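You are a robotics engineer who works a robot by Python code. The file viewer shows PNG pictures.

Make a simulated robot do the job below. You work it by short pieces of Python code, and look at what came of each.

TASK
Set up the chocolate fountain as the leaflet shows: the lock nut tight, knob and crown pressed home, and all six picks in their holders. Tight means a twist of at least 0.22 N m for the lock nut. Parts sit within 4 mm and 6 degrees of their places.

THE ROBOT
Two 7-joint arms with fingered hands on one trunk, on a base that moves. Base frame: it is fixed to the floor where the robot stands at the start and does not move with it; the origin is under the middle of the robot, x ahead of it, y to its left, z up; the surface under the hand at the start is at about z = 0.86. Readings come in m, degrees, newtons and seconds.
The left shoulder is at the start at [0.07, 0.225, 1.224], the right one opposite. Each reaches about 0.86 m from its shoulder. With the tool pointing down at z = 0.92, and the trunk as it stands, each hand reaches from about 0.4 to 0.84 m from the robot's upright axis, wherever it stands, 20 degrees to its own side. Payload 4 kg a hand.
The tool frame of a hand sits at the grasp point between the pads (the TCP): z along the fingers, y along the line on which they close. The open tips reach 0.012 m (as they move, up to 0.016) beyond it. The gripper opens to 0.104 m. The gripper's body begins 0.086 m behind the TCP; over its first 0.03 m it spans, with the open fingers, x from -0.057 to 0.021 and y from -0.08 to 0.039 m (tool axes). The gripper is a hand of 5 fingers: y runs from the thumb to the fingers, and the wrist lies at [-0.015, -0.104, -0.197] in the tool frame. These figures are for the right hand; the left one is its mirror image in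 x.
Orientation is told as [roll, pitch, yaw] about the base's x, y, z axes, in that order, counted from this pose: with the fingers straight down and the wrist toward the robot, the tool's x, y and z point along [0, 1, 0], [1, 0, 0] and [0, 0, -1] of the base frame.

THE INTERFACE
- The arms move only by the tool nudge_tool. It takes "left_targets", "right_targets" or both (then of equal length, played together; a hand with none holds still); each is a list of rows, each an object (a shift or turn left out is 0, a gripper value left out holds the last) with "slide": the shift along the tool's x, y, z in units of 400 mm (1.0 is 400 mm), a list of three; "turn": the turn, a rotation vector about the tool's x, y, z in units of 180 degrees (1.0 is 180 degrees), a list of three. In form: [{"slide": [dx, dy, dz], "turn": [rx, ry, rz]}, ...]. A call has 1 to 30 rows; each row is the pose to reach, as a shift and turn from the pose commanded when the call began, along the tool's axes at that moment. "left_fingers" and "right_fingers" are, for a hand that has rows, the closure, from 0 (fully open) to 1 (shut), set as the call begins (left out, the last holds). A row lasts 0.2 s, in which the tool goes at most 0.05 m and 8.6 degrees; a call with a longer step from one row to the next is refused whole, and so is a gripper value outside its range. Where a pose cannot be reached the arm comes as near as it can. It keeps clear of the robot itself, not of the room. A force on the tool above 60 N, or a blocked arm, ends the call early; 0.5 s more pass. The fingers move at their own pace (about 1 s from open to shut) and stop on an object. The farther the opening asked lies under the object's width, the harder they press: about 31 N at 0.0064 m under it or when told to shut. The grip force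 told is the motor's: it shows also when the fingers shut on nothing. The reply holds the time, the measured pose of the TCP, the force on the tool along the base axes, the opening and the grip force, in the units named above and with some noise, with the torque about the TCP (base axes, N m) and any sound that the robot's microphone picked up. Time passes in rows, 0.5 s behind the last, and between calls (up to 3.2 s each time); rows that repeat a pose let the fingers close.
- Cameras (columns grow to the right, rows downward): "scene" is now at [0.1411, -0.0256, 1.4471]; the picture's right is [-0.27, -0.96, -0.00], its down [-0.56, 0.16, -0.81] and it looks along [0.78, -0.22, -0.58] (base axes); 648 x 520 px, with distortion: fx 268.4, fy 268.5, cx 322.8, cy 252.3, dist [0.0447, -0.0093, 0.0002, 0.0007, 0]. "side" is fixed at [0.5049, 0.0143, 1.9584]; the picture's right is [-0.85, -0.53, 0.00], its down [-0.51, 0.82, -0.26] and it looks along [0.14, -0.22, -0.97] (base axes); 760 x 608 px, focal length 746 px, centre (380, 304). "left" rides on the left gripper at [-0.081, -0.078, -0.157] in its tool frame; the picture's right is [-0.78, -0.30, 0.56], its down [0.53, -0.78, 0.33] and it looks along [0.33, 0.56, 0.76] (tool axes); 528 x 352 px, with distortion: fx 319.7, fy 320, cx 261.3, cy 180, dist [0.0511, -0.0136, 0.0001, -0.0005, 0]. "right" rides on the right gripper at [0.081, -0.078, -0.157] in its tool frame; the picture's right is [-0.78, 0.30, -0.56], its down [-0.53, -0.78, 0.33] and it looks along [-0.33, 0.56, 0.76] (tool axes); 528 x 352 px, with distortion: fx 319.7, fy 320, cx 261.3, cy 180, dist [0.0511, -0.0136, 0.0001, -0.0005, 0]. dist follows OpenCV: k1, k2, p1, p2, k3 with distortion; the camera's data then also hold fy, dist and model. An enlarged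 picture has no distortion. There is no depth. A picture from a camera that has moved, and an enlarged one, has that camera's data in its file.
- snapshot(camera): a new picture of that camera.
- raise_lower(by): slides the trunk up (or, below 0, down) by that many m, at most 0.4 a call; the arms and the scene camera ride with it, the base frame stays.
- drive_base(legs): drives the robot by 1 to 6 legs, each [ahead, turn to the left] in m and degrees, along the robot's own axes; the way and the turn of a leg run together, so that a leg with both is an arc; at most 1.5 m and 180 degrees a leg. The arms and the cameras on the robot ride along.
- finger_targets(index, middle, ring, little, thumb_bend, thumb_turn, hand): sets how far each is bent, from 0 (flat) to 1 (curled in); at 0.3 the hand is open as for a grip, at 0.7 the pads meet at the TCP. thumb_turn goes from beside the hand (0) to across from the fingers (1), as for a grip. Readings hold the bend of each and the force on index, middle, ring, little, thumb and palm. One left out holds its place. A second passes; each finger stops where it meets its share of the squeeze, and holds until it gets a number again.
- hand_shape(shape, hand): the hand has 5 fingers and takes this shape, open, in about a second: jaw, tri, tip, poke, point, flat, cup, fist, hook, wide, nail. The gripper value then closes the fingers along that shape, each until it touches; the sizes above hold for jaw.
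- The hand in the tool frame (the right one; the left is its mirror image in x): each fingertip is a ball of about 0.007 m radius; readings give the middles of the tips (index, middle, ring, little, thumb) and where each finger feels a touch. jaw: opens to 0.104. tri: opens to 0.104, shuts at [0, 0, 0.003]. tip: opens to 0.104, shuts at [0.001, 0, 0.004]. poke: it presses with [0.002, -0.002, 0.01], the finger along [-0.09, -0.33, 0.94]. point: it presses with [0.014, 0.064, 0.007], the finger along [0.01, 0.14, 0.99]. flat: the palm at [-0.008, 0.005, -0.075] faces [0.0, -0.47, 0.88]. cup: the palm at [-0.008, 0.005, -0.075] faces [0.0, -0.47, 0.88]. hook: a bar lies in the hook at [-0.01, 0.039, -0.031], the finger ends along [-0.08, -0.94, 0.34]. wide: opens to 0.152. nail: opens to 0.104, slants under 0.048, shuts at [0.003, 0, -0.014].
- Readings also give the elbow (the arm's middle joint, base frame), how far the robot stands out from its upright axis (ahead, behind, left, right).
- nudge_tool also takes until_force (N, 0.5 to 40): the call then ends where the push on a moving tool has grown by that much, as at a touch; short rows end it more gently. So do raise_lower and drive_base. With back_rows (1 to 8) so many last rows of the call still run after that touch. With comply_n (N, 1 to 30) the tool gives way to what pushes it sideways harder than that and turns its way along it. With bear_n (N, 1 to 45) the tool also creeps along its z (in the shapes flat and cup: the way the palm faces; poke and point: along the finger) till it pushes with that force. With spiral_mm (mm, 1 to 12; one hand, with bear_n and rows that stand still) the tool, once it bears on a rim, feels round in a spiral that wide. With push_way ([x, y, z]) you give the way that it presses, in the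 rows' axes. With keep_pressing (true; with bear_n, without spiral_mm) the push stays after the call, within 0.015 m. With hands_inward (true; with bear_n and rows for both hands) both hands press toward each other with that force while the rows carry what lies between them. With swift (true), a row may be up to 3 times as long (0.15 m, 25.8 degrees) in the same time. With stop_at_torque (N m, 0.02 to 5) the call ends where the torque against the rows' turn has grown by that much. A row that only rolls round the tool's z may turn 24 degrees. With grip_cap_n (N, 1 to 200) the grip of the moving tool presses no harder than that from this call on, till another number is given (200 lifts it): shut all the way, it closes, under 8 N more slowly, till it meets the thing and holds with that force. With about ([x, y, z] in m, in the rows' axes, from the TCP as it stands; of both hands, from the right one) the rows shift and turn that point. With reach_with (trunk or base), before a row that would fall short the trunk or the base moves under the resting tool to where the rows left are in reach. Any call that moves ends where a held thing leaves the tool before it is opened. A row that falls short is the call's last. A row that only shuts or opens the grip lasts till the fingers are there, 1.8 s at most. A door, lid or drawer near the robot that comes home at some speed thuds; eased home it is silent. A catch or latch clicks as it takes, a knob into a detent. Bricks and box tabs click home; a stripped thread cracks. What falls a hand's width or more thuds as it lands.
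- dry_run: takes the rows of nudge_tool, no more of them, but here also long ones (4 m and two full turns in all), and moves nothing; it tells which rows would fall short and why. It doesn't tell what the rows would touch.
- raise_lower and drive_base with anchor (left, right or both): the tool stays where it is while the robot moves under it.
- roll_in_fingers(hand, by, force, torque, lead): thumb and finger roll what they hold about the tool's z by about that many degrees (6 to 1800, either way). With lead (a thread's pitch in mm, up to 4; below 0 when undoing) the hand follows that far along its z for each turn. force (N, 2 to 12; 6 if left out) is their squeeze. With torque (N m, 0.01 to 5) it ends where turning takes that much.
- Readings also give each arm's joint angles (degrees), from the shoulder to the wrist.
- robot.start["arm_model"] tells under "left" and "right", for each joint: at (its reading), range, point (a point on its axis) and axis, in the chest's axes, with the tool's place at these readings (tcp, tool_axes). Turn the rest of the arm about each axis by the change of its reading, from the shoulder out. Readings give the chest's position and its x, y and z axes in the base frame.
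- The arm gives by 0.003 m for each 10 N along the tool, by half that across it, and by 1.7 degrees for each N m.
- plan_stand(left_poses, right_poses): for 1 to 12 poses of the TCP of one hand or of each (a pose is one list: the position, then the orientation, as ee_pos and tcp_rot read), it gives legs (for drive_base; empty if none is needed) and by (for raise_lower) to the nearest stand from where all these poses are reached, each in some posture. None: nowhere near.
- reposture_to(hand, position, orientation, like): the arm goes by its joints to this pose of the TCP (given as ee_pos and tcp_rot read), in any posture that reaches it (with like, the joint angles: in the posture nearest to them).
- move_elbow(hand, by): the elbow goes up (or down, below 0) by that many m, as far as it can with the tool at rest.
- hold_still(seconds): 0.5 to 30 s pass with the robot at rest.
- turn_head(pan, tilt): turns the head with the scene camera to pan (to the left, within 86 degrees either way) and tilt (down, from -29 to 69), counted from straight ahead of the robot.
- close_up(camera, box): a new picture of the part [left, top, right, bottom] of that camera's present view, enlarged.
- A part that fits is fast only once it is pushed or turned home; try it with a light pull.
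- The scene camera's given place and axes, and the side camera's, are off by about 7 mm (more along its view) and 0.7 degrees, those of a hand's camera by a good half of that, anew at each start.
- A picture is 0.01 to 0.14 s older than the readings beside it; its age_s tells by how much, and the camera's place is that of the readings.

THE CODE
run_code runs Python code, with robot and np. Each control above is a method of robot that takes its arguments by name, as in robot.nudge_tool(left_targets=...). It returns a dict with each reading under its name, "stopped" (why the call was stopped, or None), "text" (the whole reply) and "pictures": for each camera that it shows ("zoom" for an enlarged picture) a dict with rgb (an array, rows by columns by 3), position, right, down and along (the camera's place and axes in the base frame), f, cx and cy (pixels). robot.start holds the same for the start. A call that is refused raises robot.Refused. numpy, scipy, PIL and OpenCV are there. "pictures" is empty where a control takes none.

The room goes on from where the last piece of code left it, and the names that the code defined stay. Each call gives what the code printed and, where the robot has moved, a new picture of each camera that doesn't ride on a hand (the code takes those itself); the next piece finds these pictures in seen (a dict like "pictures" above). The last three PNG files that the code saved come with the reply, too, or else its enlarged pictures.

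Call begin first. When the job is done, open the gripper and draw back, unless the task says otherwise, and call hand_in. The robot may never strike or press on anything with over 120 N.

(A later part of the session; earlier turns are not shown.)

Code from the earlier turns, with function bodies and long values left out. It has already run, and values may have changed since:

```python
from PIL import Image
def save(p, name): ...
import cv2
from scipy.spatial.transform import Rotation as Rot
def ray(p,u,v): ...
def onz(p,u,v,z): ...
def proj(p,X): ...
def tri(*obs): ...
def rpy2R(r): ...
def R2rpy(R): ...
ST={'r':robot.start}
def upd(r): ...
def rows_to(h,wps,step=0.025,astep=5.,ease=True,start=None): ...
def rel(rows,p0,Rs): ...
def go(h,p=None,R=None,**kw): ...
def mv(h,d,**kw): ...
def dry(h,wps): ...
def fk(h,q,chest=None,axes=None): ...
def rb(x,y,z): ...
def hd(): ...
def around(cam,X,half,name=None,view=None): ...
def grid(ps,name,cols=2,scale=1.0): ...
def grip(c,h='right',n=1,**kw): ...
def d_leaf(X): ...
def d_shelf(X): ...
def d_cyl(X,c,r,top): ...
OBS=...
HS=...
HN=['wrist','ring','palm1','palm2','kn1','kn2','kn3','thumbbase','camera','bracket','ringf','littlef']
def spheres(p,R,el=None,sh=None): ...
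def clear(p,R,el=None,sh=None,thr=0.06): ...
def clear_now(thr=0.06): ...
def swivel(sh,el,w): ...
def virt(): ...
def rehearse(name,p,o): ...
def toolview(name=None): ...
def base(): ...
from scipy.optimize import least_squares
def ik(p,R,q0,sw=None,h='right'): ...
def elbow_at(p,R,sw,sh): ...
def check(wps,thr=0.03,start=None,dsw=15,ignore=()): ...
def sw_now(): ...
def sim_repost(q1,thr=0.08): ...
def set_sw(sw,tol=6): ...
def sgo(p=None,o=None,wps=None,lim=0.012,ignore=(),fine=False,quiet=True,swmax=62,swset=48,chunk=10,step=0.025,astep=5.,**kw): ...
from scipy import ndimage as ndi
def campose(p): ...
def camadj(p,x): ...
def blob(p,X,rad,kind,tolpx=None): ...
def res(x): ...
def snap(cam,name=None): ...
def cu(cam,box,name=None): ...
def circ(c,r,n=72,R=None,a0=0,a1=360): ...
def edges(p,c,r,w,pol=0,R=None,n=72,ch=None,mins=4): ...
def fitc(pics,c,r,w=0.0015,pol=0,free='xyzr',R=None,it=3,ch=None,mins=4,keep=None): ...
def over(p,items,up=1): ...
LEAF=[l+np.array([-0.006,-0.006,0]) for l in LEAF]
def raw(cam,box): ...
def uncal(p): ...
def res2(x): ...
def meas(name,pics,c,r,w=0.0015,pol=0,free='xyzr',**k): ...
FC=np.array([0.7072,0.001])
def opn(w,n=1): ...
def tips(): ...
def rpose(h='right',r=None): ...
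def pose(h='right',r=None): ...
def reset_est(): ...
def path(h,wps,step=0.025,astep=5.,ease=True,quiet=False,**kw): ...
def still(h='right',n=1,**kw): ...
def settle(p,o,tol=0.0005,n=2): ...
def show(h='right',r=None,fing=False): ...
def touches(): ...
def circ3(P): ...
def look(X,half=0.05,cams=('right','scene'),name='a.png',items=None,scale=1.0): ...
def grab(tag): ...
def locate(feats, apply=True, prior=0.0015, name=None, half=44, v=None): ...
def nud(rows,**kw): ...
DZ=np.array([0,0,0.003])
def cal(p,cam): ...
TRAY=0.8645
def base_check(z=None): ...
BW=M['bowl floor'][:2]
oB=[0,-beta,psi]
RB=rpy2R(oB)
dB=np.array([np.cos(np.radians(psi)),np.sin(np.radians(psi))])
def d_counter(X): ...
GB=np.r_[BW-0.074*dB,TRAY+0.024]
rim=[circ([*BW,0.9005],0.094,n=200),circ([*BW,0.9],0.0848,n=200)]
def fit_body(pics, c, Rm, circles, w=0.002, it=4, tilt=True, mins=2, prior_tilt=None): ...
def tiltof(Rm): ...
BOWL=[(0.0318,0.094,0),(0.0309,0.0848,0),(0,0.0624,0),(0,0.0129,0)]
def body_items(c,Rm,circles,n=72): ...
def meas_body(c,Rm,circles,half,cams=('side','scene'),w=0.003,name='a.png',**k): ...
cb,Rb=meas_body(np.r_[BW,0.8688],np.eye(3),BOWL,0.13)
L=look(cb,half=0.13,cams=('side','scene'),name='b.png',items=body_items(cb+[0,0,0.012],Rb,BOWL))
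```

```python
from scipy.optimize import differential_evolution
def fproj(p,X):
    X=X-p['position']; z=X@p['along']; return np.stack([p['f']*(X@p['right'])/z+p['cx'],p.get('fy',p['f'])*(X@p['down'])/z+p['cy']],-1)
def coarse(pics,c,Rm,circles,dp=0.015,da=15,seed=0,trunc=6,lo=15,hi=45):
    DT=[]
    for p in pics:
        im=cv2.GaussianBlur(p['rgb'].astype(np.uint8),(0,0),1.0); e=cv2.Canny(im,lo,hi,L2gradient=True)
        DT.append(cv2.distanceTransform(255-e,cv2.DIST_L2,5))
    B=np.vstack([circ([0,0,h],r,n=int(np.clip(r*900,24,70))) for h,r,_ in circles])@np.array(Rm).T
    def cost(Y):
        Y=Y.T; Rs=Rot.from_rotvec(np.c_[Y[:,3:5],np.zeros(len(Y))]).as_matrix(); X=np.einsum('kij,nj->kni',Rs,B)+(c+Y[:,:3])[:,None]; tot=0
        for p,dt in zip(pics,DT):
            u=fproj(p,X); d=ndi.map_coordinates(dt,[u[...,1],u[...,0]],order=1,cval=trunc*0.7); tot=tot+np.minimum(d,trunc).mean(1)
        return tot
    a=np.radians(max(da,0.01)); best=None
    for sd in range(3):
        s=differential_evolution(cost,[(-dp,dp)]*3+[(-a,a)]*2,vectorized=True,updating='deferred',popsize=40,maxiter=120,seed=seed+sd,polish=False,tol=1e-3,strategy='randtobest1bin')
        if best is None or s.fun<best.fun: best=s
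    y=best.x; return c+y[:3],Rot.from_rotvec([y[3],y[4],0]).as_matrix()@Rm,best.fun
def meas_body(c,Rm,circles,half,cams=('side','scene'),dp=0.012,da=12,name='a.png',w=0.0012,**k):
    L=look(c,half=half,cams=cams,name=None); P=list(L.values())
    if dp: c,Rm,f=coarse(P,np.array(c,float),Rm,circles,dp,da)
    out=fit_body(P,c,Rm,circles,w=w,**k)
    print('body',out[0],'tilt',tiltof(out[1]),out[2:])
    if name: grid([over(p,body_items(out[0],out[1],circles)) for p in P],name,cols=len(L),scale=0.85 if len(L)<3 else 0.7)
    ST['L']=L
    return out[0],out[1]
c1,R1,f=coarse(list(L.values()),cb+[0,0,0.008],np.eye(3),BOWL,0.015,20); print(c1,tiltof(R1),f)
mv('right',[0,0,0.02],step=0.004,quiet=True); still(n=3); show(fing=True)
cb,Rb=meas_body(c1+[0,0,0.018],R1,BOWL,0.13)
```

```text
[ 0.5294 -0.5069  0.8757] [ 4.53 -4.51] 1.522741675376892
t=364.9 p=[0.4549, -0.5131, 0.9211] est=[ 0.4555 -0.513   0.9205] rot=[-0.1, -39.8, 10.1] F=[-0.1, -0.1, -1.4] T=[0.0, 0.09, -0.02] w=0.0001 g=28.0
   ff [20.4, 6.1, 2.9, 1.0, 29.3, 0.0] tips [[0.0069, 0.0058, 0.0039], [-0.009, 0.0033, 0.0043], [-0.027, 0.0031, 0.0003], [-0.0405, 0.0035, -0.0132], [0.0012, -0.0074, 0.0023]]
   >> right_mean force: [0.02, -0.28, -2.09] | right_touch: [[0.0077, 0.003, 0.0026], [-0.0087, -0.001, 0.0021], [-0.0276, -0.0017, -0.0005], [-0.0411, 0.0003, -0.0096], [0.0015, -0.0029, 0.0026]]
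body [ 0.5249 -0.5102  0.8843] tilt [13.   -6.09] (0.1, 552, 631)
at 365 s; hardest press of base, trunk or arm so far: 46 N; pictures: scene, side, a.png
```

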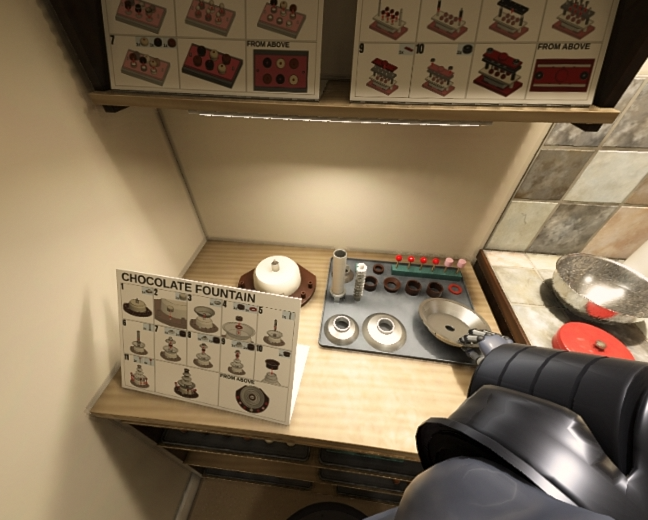

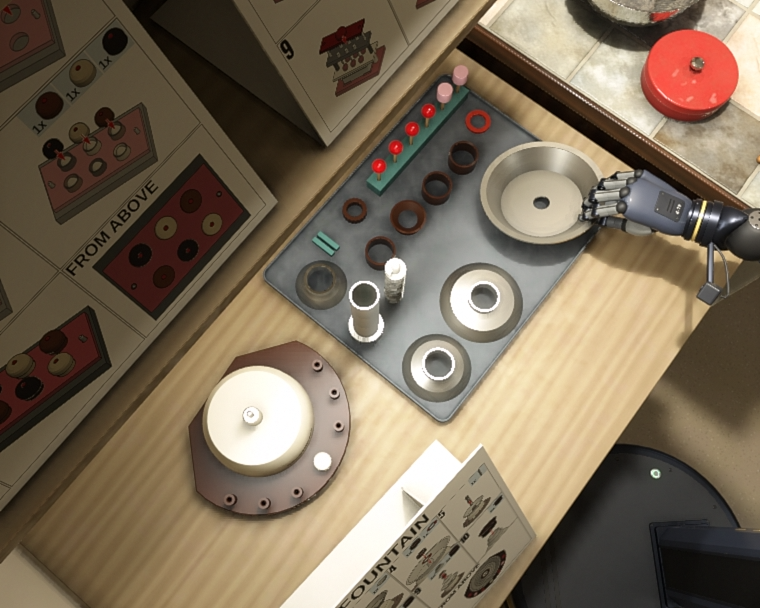

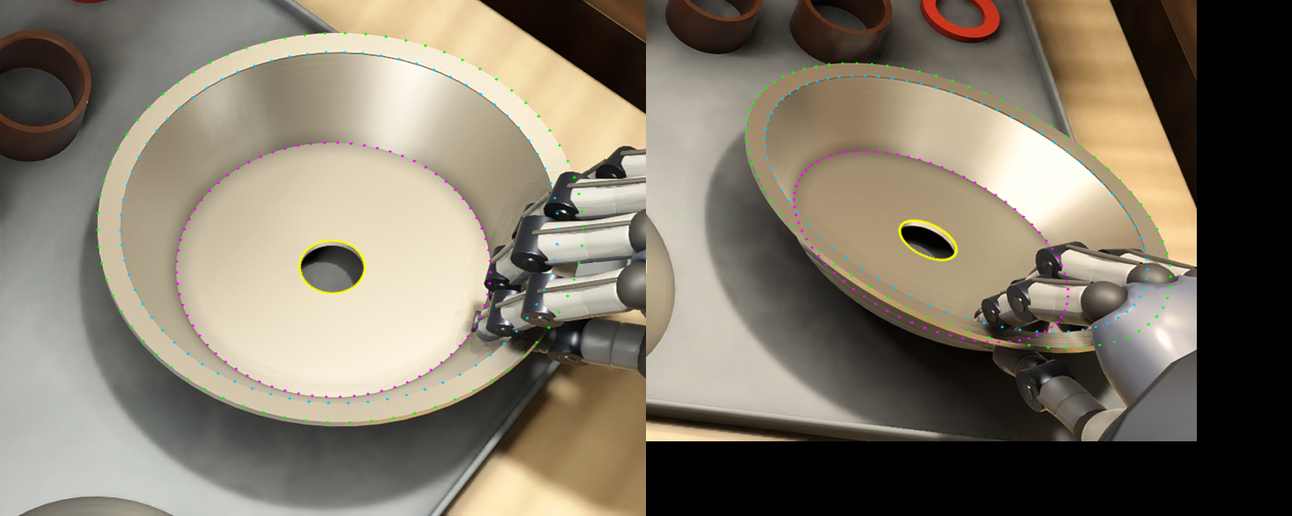

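```python
def bowl_low(c,R): return (c[2]-0.004*R[2,2]-0.064*np.hypot(R[0,2],R[1,2]))-TRAY
def inhand(c,Rm):
    p,R=pose(); return R.T@(c-p),R.T@Rm
def outhand(ch,Rh):
    p,R=pose(); return p+R@ch,R@Rh
for i in range(2):
    ch,Rh=inhand(cb,Rb); p,R=pose(); o=R2rpy(R)+[0,-4,0]
    sgo(p+[0,0,0.007],o,swmax=120,ignore=('bowl',),step=0.003,astep=1.5); still(n=4); show(fing=True)
    c1,R1=outhand(ch,Rh); cb,Rb=meas_body((c1+cb)/2,Rb,BOWL,0.13); print('low',bowl_low(cb,Rb),inhand(cb,Rb)[0],inhand(cb,Rb)[1][:,2],clear_now(0.04))
L=look(pose()[0],half=0.07,cams=('right',),name='b.png')
```

```text
t=367.1 p=[0.4558, -0.5133, 0.9285] est=[ 0.4555 -0.5131  0.9276] rot=[-0.4, -43.8, 10.3] F=[0.7, 0.0, -2.4] T=[0.01, 0.16, -0.02] w=0.0001 g=27.9
   ff [20.6, 5.1, 3.6, 0.1, 29.3, 0.0] tips [[0.005, 0.0068, 0.0044], [-0.0121, 0.0031, 0.003], [-0.0279, 0.0022, 0.0005], [-0.0418, 0.0043, -0.0129], [0.001, -0.0072, 0.002]]
   >> right_mean force: [0.2, -0.16, -2.53] | right_touch: [[0.0076, 0.0037, 0.0022], [-0.0105, -0.0012, 0.0013], [-0.0284, -0.0022, -0.0024], -, [0.0009, -0.003, 0.0039]]
body [ 0.5243 -0.5129  0.8898] tilt [15.14 -9.17] (0.1, 539, 591)
low 0.0017362660118771522 [-0.0118  0.0225  0.0742] [-0.2041  0.8273 -0.5234] {}
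t=369.3 p=[0.455, -0.5136, 0.9339] est=[ 0.4555 -0.5132  0.9345] rot=[-0.1, -47.8, 10.2] F=[0.2, -0.1, -2.6] T=[0.05, 0.19, 0.0] w=0.0001 g=27.9
   ff [20.4, 4.9, 3.9, 0.2, 29.3, 0.1] tips [[0.005, 0.0068, 0.0044], [-0.0109, 0.0025, 0.0031], [-0.0279, 0.0022, 0.0005], [-0.0418, 0.0043, -0.0129], [0.0011, -0.0082, 0.0018]]
   >> right_mean force: [-0.28, 0.01, -2.26] | right_touch: [[0.0068, 0.0034, 0.0014], [-0.0109, -0.0004, 0.0017], [-0.028, -0.0016, -0.0018], -, [0.0001, -0.0032, 0.0039]]
body [ 0.5263 -0.5121  0.901 ] tilt [11.52 -9.34] (0.09, 551, 602)
low 0.01607434300496635 [-0.0113  0.022   0.0744] [-0.1961  0.8304 -0.5215] {}
at 369 s; hardest press of base, trunk or arm so far: 46 N; pictures: scene, side, a.png, b.png
```

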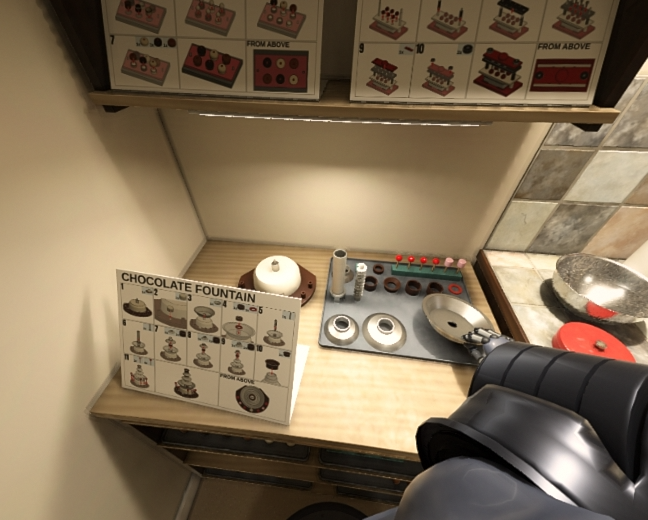

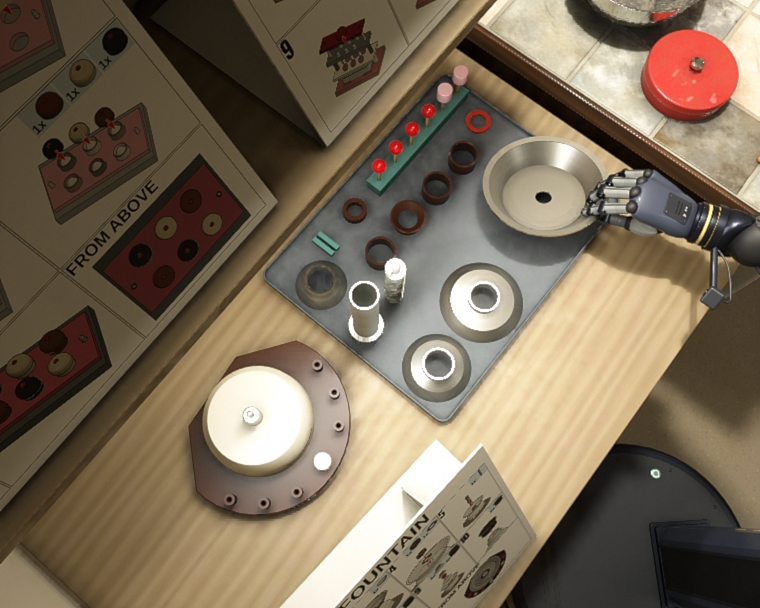

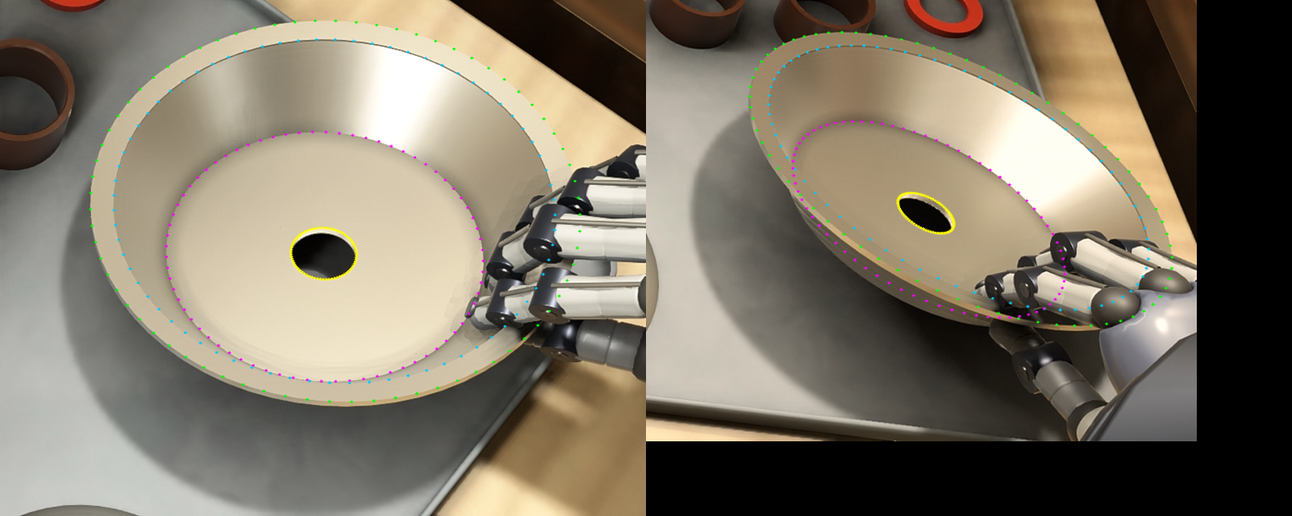

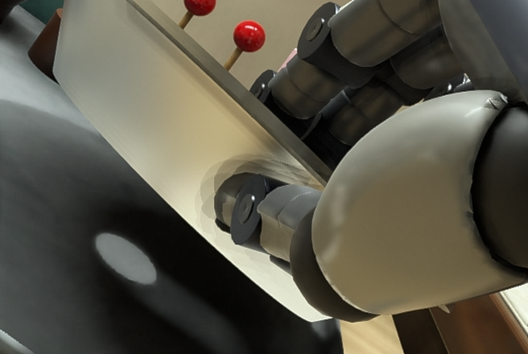

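```python
ch,Rh=inhand(cb,Rb)
def level_R(axis_h,psi,ref=np.array([0,0.6,0.8])):
    # tool orientation that puts the held axis upright, with the hand's long direction at heading psi
    a=axis_h/np.linalg.norm(axis_h); f=ref-a*(a@ref); f/=np.linalg.norm(f); B=np.array([f,np.cross(a,f),a])
    return Rot.from_euler('z',psi,degrees=True).as_matrix()@B
RL=level_R(Rh[:,2],10); print(R2rpy(RL), RL@ch)
sgo([0.458,-0.51,0.955],RL,swmax=120,ignore=('bowl',),step=0.004,astep=2); upd(robot.hold_still(seconds=4)); show(fing=True)
cb,Rb=meas_body(*outhand(ch,Rh),BOWL,0.13,dp=0.006,da=6); ch,Rh=inhand(cb,Rb); print(ch,Rh[:,2],ST['r']['right_joint angles'])
def sph_over(v,X,r):
    its=[]
    for x_,r_ in zip(X,r):
        n=x_-v['position']; n/=np.linalg.norm(n); a=np.cross(n,[0,0.3,1]); a/=np.linalg.norm(a); its.append(circ(x_,r_,n=40,R=np.array([a,np.cross(n,a),n]).T))
    return over(v,its)
p,R=pose(); X,rr,nm=spheres(p,R); v=cu('side',[560,150,760,320]); Image.fromarray(sph_over(v,X,rr)).save('b.png')
```

```text
[-20.6046 -56.1448  26.4073] [ 0.0761 -0.0032 -0.0183]
t=375.8 p=[0.4577, -0.5102, 0.9567] est=[ 0.4579 -0.51    0.9553] rot=[-20.1, -56.0, 25.8] F=[0.7, 0.0, -2.0] T=[0.0, 0.18, -0.01] w=0.0001 g=28.1
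   ff [20.7, 4.2, 3.9, 1.5, 30.5, 0.1] tips [[0.0065, 0.0063, 0.0045], [-0.0101, 0.0032, 0.0031], [-0.0266, 0.0032, -0.0005], [-0.0418, 0.0029, -0.013], [0.0011, -0.0082, 0.0018]]
   >> right_mean force: [-0.06, -0.02, -2.53] | right_touch: [[0.0077, 0.0029, 0.0027], [-0.0106, -0.0021, 0.0016], [-0.0277, -0.0019, -0.0016], [-0.0411, -0.0015, -0.0103], [-0.0005, -0.0036, 0.0037]]
body [ 0.5344 -0.5094  0.9361] tilt [0.46 0.06] (0.1, 607, 642)
[-0.0074  0.0224  0.0752] [-0.1955  0.8344 -0.5153] [-43.8, -2.0, 51.2, 98.3, 159.9, -39.0, -141.4]
at 376 s; hardest press of base, trunk or arm so far: 46 N; pictures: scene, side, a.png, b.png
```

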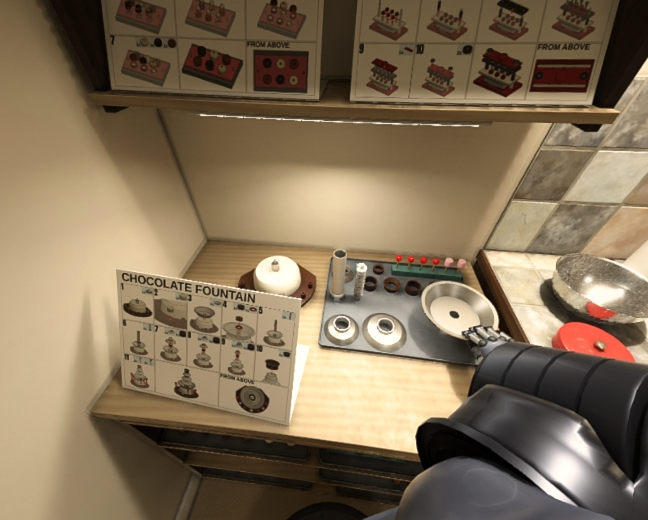

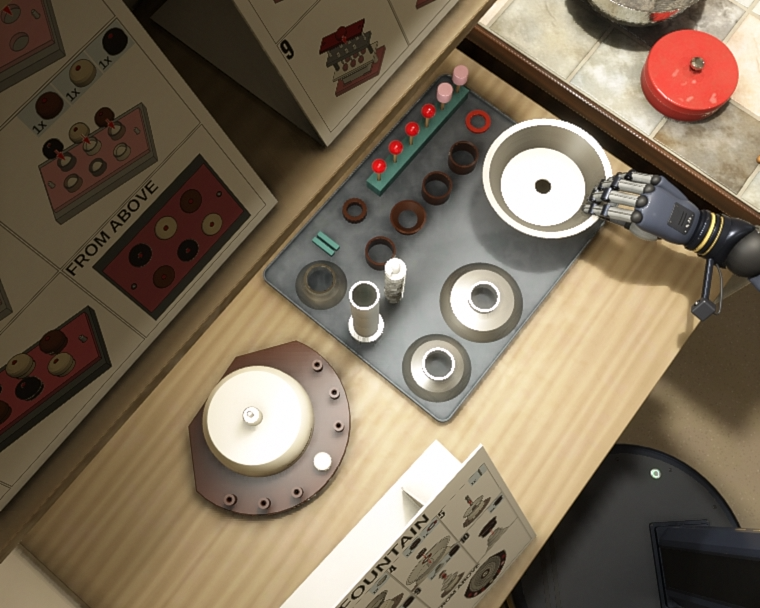

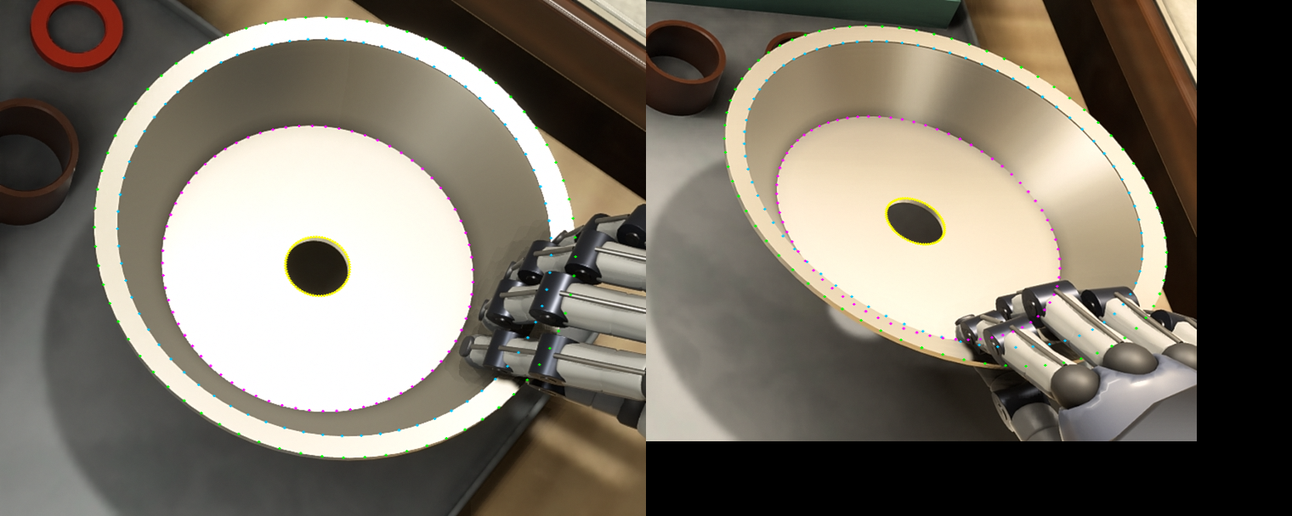

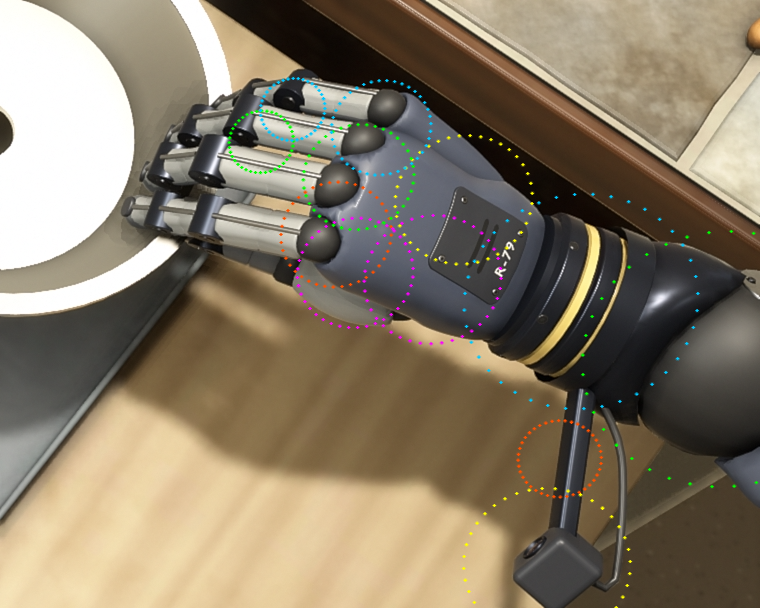

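```python
HS[HN.index('camera')]=[0.087,-0.087,-0.171,0.022]; HS[HN.index('wrist')]=[-0.015,-0.104,-0.197,0.046]; HS[HN.index('ring')]=[-0.015,-0.068,-0.149,0.036]
del OBS['bowl']; OBS['t1']=([0.5256,-0.327],0.05,0.897); OBS['t2']=([0.532,-0.204],0.04,0.897)
OBS['tube']=([0.6522,-0.1977],0.0195,1.055); OBS['auger']=([0.6436,-0.2611],0.015,1.022)
S1=snap('side'); C1=snap('scene'); zz1=cu('side',[460,425,520,473]); zz2=cu('scene',[270,275,330,323])
grid([over(zz1,[LEAF[3]+DZ]),over(zz2,[LEAF[3]+DZ])],'a.png',scale=0.6)
UB=np.vstack([circ([0,0,-0.004],r,n=36) for r in (0.02,0.04,0.064)]+[circ([0,0,0.012],0.077,n=48),circ([0,0,0.028],0.094,n=60)])
_,_,pts,_=fk('right',ST['r']['right_joint angles']); SH=pts[1]
def bowl_clear(s,verbose=False):
    R=level_R(Rh[:,2],s[3]); p=s[:3]-R@ch; out={}
    for sw in (5,40):
        el,d=elbow_at(p,R,sw,SH)
        for k,v in clear(p,R,el,SH,0.2).items():
            if k!='housing' and (k not in out or v[0]<out[k][0]): out[k]=v
    for k in ('tube','auger'): out['b'+k]=(round(float(d_cyl(UB+s[:3],*OBS[k]).min()),3),'bowl')
    return out
def path_clear(W,n=8):
    worst={}
    for a,b in zip(W[:-1],W[1:]):
        for t in np.linspace(0,1,n):
            for k,v in bowl_clear(np.array(a)*(1-t)+np.array(b)*t).items():
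                if k not in worst or v[0]<worst[k][0]: worst[k]=v
    return worst
def mk(y): return [[0.63,-0.27,1.078,40],[y[0],y[1],1.078,y[2]],[y[3],y[4],1.0,y[5]],[FC[0],FC[1],0.995,y[6]],[FC[0],FC[1],0.939,y[6]]]
f=lambda y:-min(v[0] for k,v in path_clear(mk(y),5).items())
s=differential_evolution(f,[(0.6,0.78),(-0.12,0.04),(20,65),(0.66,0.75),(-0.06,0.03),(25,60),(25,55)],popsize=6,maxiter=25,seed=1,polish=False)
print(s.x,s.fun,path_clear(mk(s.x),12))
```

```text
[ 0.7111 -0.0207 48.7619  0.7265  0.0024 43.8498 46.5005] -0.019 {'counter': (0.062, 'fore'), 'tube': (0.033, 'palm2'), 'auger': (0.083, 'fore'), 't1': (0.052, 'fore'), 'btube': (0.019, 'bowl'), 'bauger': (0.052, 'bowl'), 'leaf': (0.027, 'camera'), 't2': (0.028, 'fore')}
at 376 s; hardest press of base, trunk or arm so far: 46 N; pictures: a.png
```

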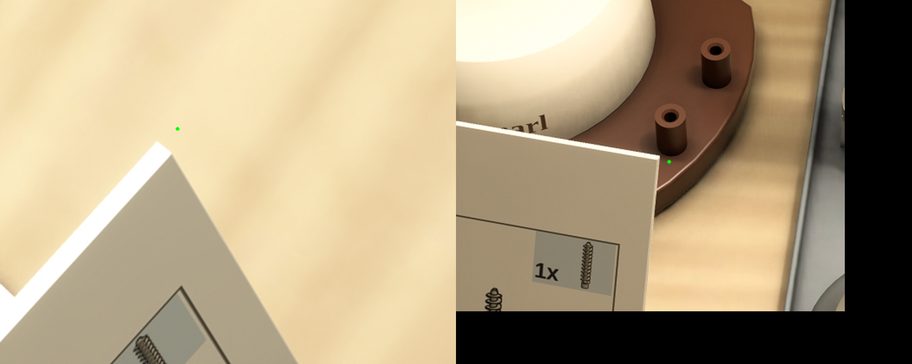

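```python
def hgo(c,psi,**k):
    R=level_R(Rh[:,2],psi); k.setdefault('ignore',('housing',)); return sgo(np.array(c)-R@ch,R,**k)
for c,psi in [([0.55,-0.50,1.02],14),([0.58,-0.46,1.09],25),([0.61,-0.37,1.09],33)]:
    hgo(c,psi,step=0.012,astep=2.5,swmax=120); r=ST['r']; print(round(sw_now()),r['right_joint angles'],r['right_elbow'],r['right_finger forces'],r['right_ft_torque'],clear_now(0.05))
cb,Rb=meas_body(*outhand(ch,Rh),BOWL,0.13,dp=0.006,da=6); ch,Rh=inhand(cb,Rb); print(ch,Rh[:,2])
```

```text
62 [-45.9, -0.6, 58.4, 110.7, 146.3, -34.9, -120.4] [-0.0277, -0.4575, 1.1032] [20.4, 4.2, 4.1, 1.4, 30.1, 0.1] [0.0, 0.18, 0.02] {}
61 [-48.6, 10.1, 61.8, 115.4, 140.9, -35.4, -103.6] [0.0034, -0.511, 1.1268] [20.1, 4.2, 4.1, 1.3, 29.9, 0.1] [-0.06, 0.19, 0.03] {}
56 [-43.1, 15.9, 53.3, 117.6, 132.3, -32.1, -98.4] [0.0465, -0.5207, 1.1106] [20.4, 3.9, 3.8, 1.7, 30.4, 0.1] [-0.1, 0.19, 0.03] {}
body [ 0.6121 -0.3699  1.0882] tilt [ 0.24 -0.62] (0.18, 543, 666)
[-0.0082  0.0219  0.0774] [-0.2072  0.8312 -0.516 ]
at 383 s; hardest press of base, trunk or arm so far: 46 N; pictures: scene, side, a.png
```

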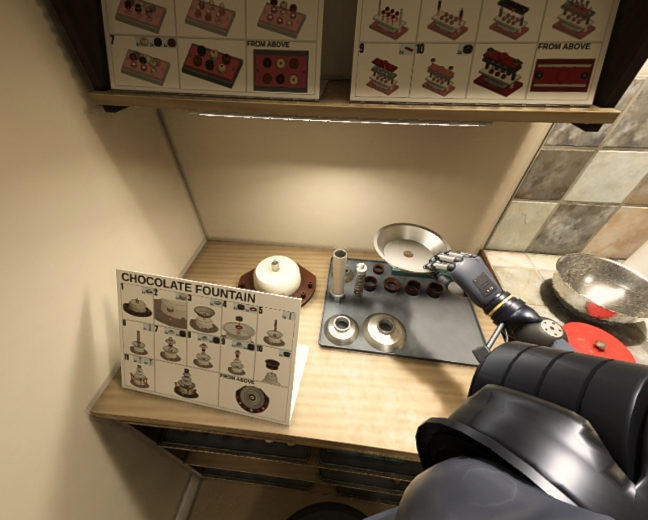

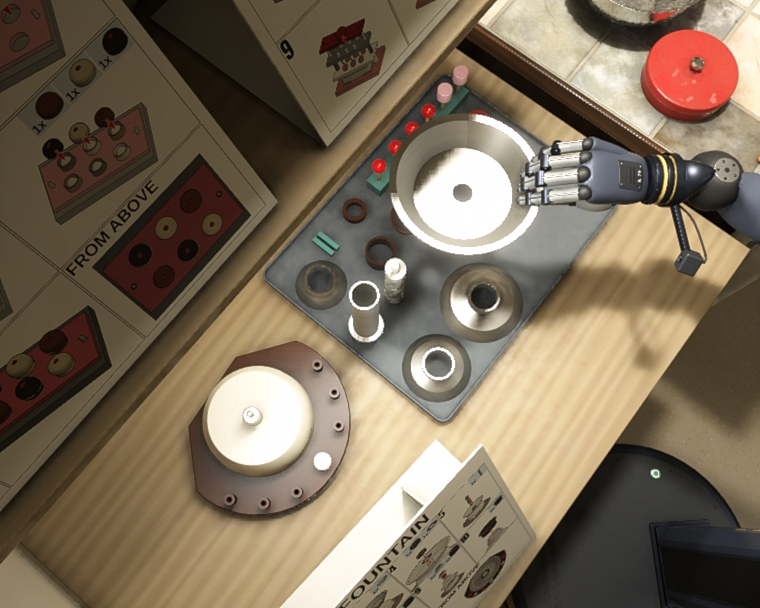

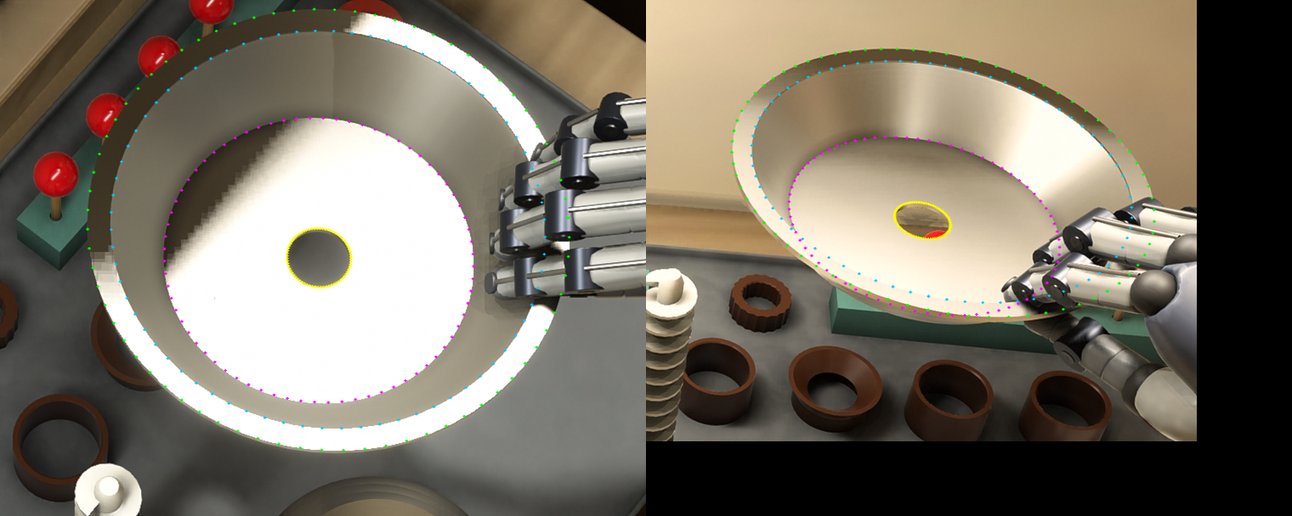

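```python
def rep():
    r=ST['r']; print(round(sw_now()),r['right_joint angles'],r['right_elbow'],r['right_finger forces'],r['right_wrist_force'],clear_now(0.05))
hgo([0.635,-0.27,1.092],40,step=0.014,astep=2.5,swmax=120); rep()
set_sw(25); rep()
hgo([0.675,-0.14,1.092],45,step=0.014,astep=2.5,swmax=40,swset=25); rep()
hgo([0.712,-0.022,1.09],48.5,step=0.014,astep=2.5,swmax=40,swset=25,lim=0.008); rep()
cb,Rb=meas_body(*outhand(ch,Rh),BOWL,0.13,dp=0.006,da=6); ch,Rh=inhand(cb,Rb); print(ch,Rh[:,2])
```

```text
55 [-38.2, 24.4, 40.7, 120.0, 125.8, -23.0, -94.4] [0.0996, -0.5354, 1.1022] [20.1, 4.0, 3.9, 1.4, 29.9, 0.1] [-0.2, 0.7, -2.8] {}
29 [-22.1, 9.1, 50.3, 120.1, 100.1, -44.4, -78.2] [0.1074, -0.4292, 1.0413] [19.9, 4.0, 4.0, 1.5, 29.6, 0.0] [-0.3, -0.4, -2.7] {}
23 [-11.7, 15.4, 29.0, 116.5, 83.0, -32.7, -67.4] [0.1717, -0.4179, 1.0316] [19.6, 4.8, 4.1, 1.4, 30.1, 0.1] [-0.8, 0.0, -1.7] {}
13 [4.6, 12.9, 15.2, 105.1, 70.2, -30.5, -63.8] [0.2371, -0.3568, 1.0271] [19.9, 4.5, 3.6, 1.8, 30.2, 0.0] [0.9, 0.6, -2.1] {'leaf': (0.023, 'camera')}
body [ 0.7113 -0.0214  1.088 ] tilt [ 1.05 -0.66] (0.12, 524, 612)
[-0.0069  0.0208  0.078 ] [-0.2279  0.8289 -0.5109]
at 392 s; hardest press of base, trunk or arm so far: 46 N; pictures: scene, side, a.png
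```

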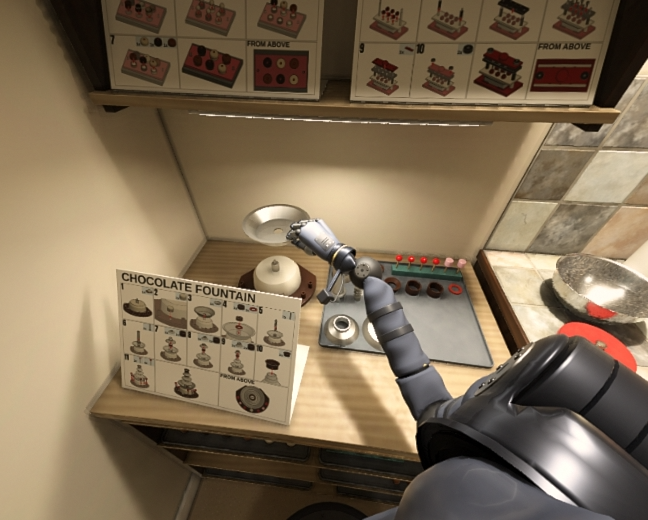

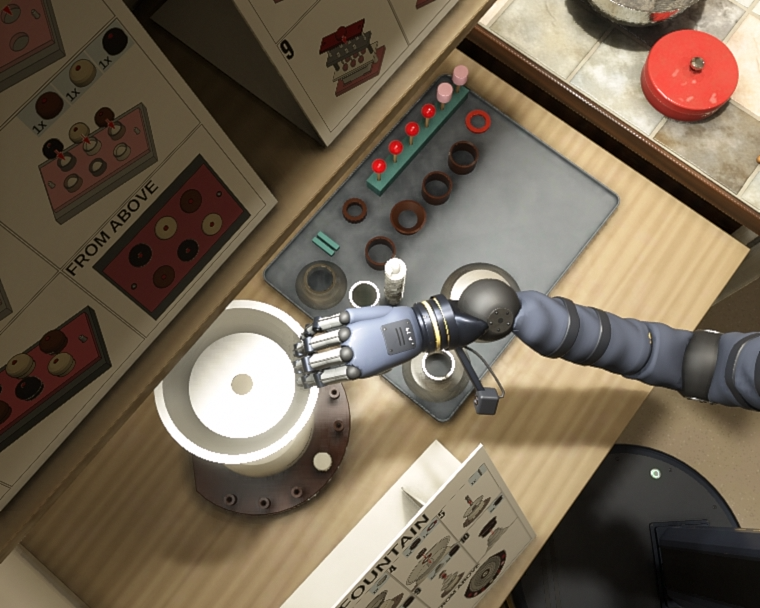

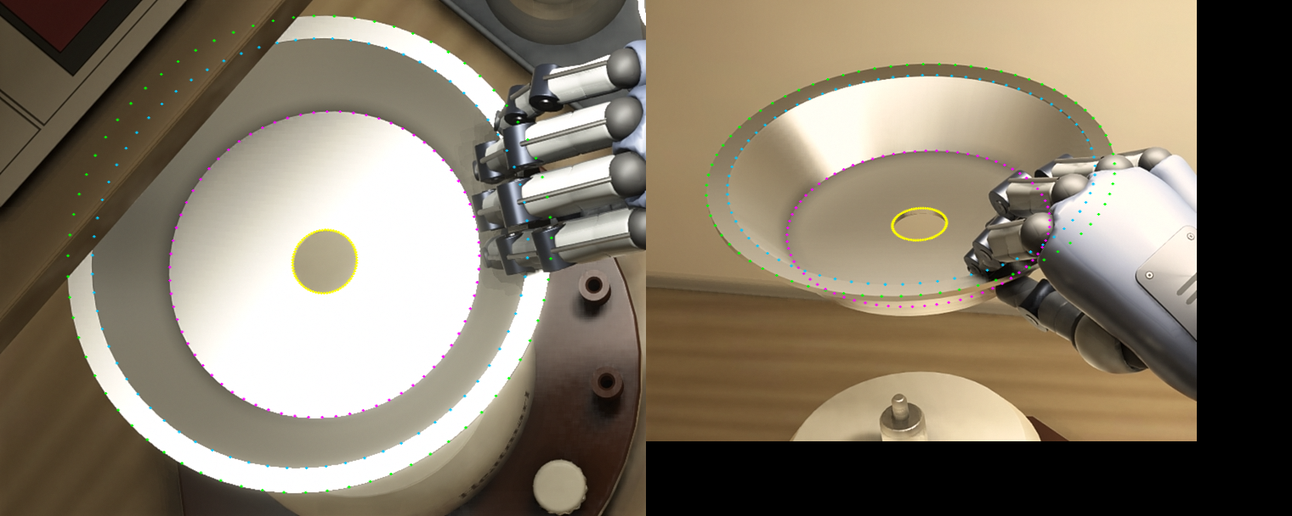

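```python
hgo([0.718,-0.006,1.04],46,step=0.012,astep=2,swmax=40,swset=25,lim=0.008); rep()
hgo([FC[0],FC[1],0.99],45,step=0.01,astep=2,swmax=40,swset=25,lim=0.008); rep()
cb,Rb=meas_body(*outhand(ch,Rh),BOWL,0.12,dp=0.005,da=4); ch,Rh=inhand(cb,Rb); print(ch,Rh[:,2],cb[:2]-FC)
```

```text
15 [3.5, 12.9, 9.1, 98.3, 79.4, -19.8, -77.3] [0.2304, -0.3547, 1.0251] [19.6, 4.4, 3.8, 1.7, 30.0, 0.0] [-1.1, 0.8, -2.3] {'leaf': (0.026, 'camera'), 'tube': (0.045, 'palm2')}
14 [1.4, 10.4, 7.4, 92.5, 100.9, -17.3, -102.4] [0.2126, -0.348, 1.0204] [19.5, 4.4, 3.8, 1.6, 29.8, 0.0] [0.0, 0.5, -2.9] {'leaf': (0.037, 'camera'), 'tube': (0.047, 'palm2')}
body [0.7052 0.0013 0.9915] tilt [-0.02 -0.3 ] (0.18, 474, 596)
[-0.0059  0.0218  0.0762] [-0.2313  0.8261 -0.5138] [-0.002   0.0003]
at 396 s; hardest press of base, trunk or arm so far: 46 N; pictures: scene, side, a.png
```

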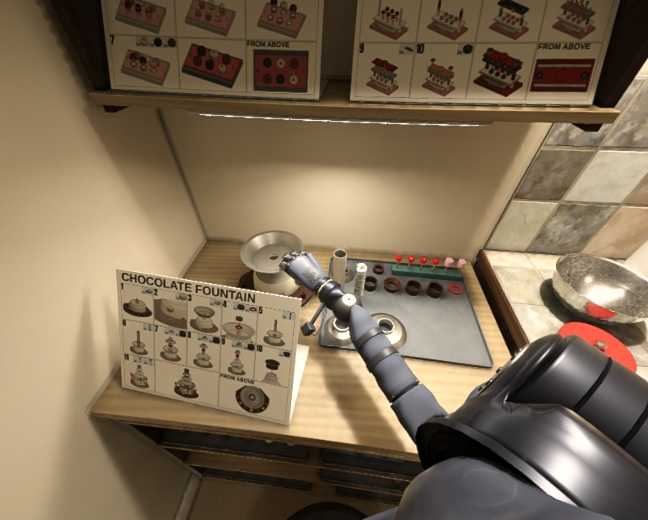

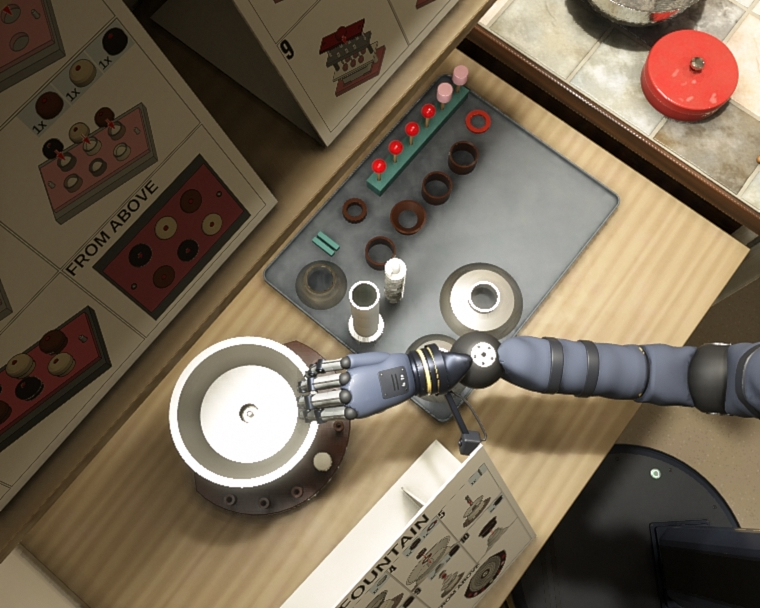

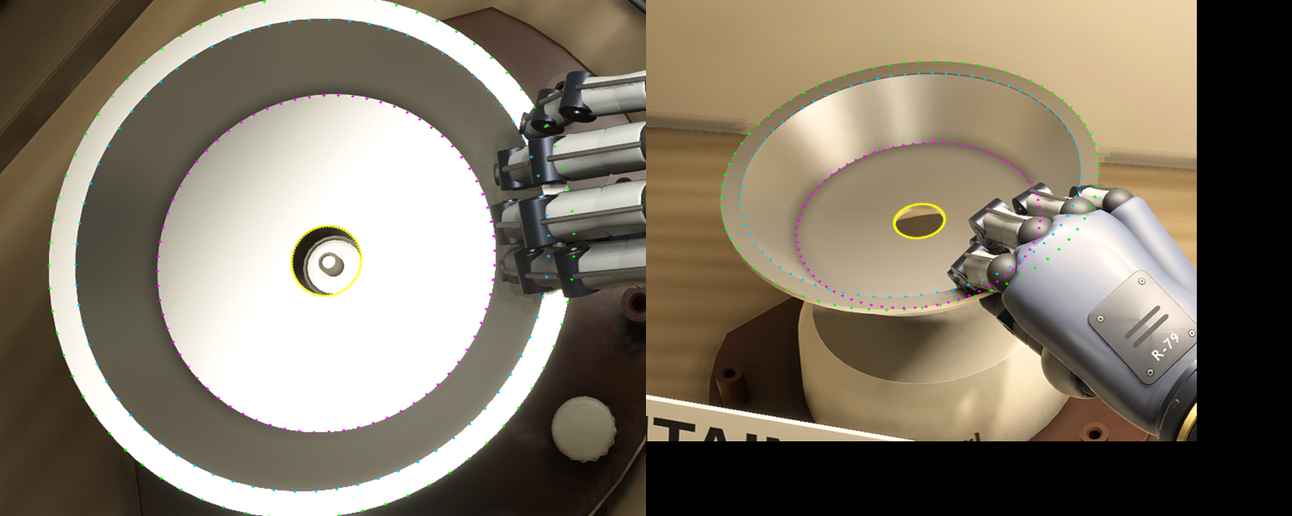

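```python
mv('right',[FC[0]-cb[0],FC[1]-cb[1],0.9705-cb[2]],step=0.004,quiet=True,until_force=3); show()
cb,Rb=meas_body(*outhand(ch,Rh),BOWL,0.11,dp=0.003,da=3,name=None); ch,Rh=inhand(cb,Rb); print(cb[:2]-FC)
L=look(cb,half=0.03,cams=('side','scene'),name=None); h=fitc(list(L.values()),cb,0.0129,0.001,free='xyz',mins=2); print(h)
grid([over(p,[circ(h[0][:3],0.0129),circ([*FC,0.9628],0.0103)]) for p in L.values()],'a.png',scale=0.8)
```

```text
t=398.0 p=[0.6449, -0.0424, 0.9917] est=[ 0.6448 -0.044   0.9903] rot=[-24.0, -56.0, 64.5] F=[-0.3, -0.1, -2.9] T=[-0.11, 0.18, 0.0] w=0.0001 g=28.0
   >> right_touch: [[0.0077, 0.0026, 0.0019], [-0.0106, -0.0026, 0.0018], [-0.0277, -0.0034, -0.0018], [-0.0412, -0.0045, -0.0113], [-0.0003, -0.0036, 0.0046]]
body [0.7072 0.0021 0.9724] tilt [-0.06 -0.37] (0.12, 521, 587)
[-0.      0.0011]
(array([0.7072, 0.0021, 0.9723, 0.0129]), 0.05, 125)
at 398 s; hardest press of base, trunk or arm so far: 46 N; pictures: scene, side, a.png
```

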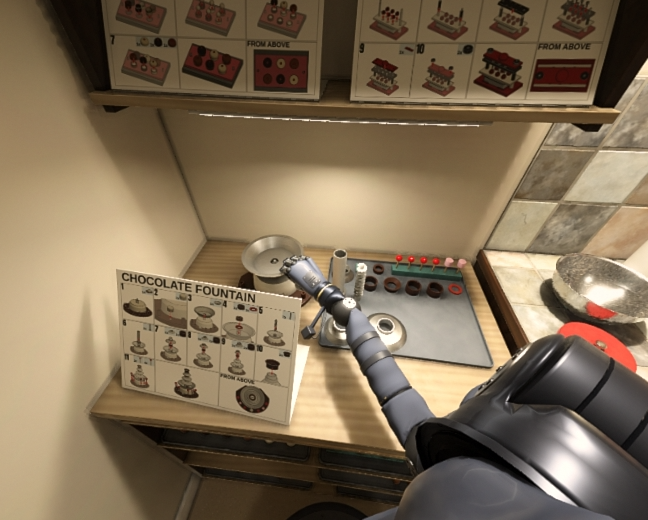

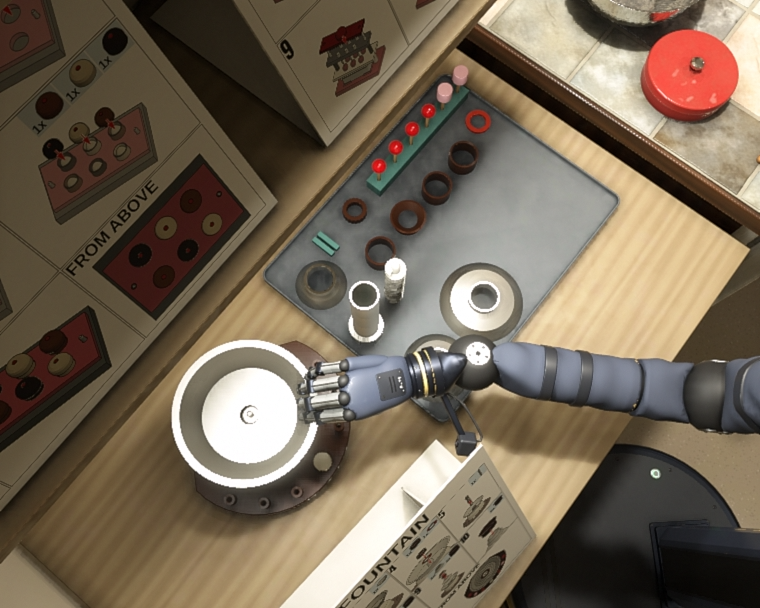

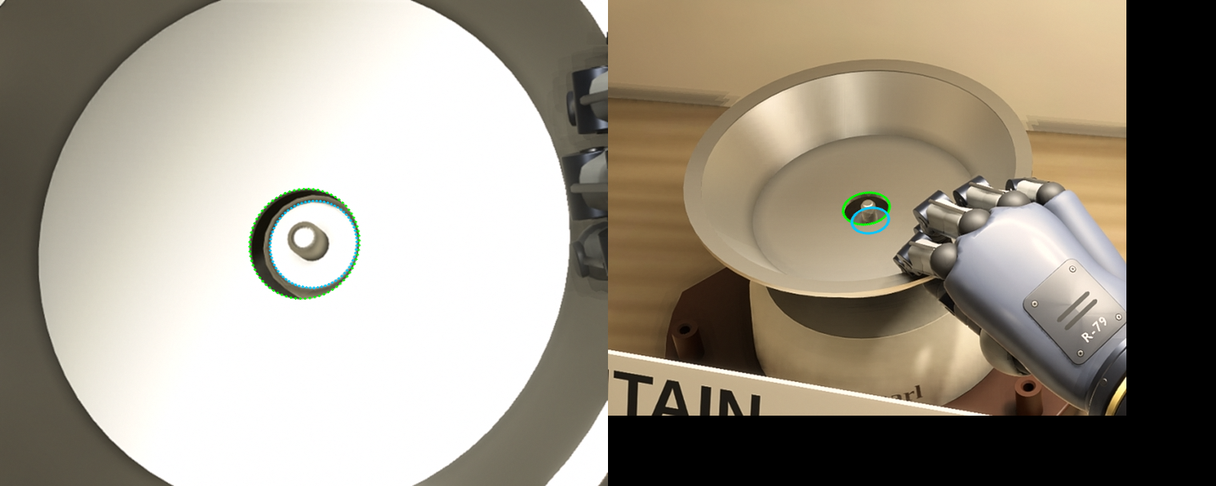

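```python
mv('right',[0,-0.0011,-0.003],step=0.003,quiet=True)
r=mv('right',[0,0,-0.012],step=0.002,until_force=2,quiet=True); still(n=2); show()
cb,Rb=meas_body(*outhand(ch,Rh),BOWL,0.11,dp=0.004,da=5,name=None); print(cb[:2]-FC,clear_now(0.04))
if not r['stopped'] and cb[2]<0.961 and np.hypot(*tiltof(Rb))<2:
    r=mv('right',[0,0,0.9385-cb[2]],step=0.002,until_force=2,quiet=True); still(n=3); show()
    cb,Rb=meas_body(np.r_[FC,0.941],np.eye(3),BOWL,0.11,dp=0.005,da=5); print(cb[:2]-FC,clear_now(0.04))
```

```text
t=401.2 p=[0.6441, -0.0447, 0.975] est=[ 0.6447 -0.045   0.9753] rot=[-24.0, -55.9, 64.5] F=[0.4, -0.3, -2.6] T=[-0.1, 0.15, -0.02] w=0.0001 g=28.4
   >> right_mean force: [0.29, 0.19, -2.45] | right_touch: [[0.0077, 0.0019, 0.0026], [-0.0105, -0.0012, 0.0026], [-0.0278, -0.0026, -0.0018], [-0.041, -0.0037, -0.0109], [-0.0004, -0.0041, 0.0036]]
body [0.7077 0.0008 0.9565] tilt [ 0.01 -0.39] (0.11, 497, 582)
[ 0.0005 -0.0002] {}
t=405.0 p=[0.645, -0.0454, 0.9577] est=[ 0.6447 -0.045   0.9577] rot=[-24.1, -56.0, 64.6] F=[-0.1, -0.2, -1.4] T=[-0.1, 0.15, 0.01] w=0.0001 g=27.8
   >> stopped in row 12 (right hand): the force on the tool changed by as much as was asked; the commanded pose now lies on the row's line, as far along as the tool got | right_touch: [[0.0085, 0.0032, 0.0008], [-0.0095, -0.0017, 0.0016], [-0.0272, -0.0034, -0.0013], [-0.0417, -0.0034, -0.0112], [-0.0004, -0.0043, 0.0037]]
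t=405.6 p=[0.6451, -0.0454, 0.9578] est=[ 0.6447 -0.045   0.9577] rot=[-24.1, -56.0, 64.6] F=[0.3, -0.4, -1.8] T=[-0.11, 0.15, -0.01] w=0.0001 g=28.0
   >> right_mean force: [0.1, -0.2, -1.29] | right_touch: [[0.0079, 0.003, 0.0016], [-0.0099, -0.0018, 0.0014], [-0.0277, -0.003, -0.0012], [-0.0404, -0.0044, -0.0102], [0.0004, -0.0043, 0.004]]
body [0.7078 0.0002 0.9396] tilt [-0.34 -0.39] (0.12, 477, 565)
[ 0.0006 -0.0008] {'t2': (0.029, 'fore')}
at 406 s; hardest press of base, trunk or arm so far: 46 N; pictures: scene, side, a.png
```

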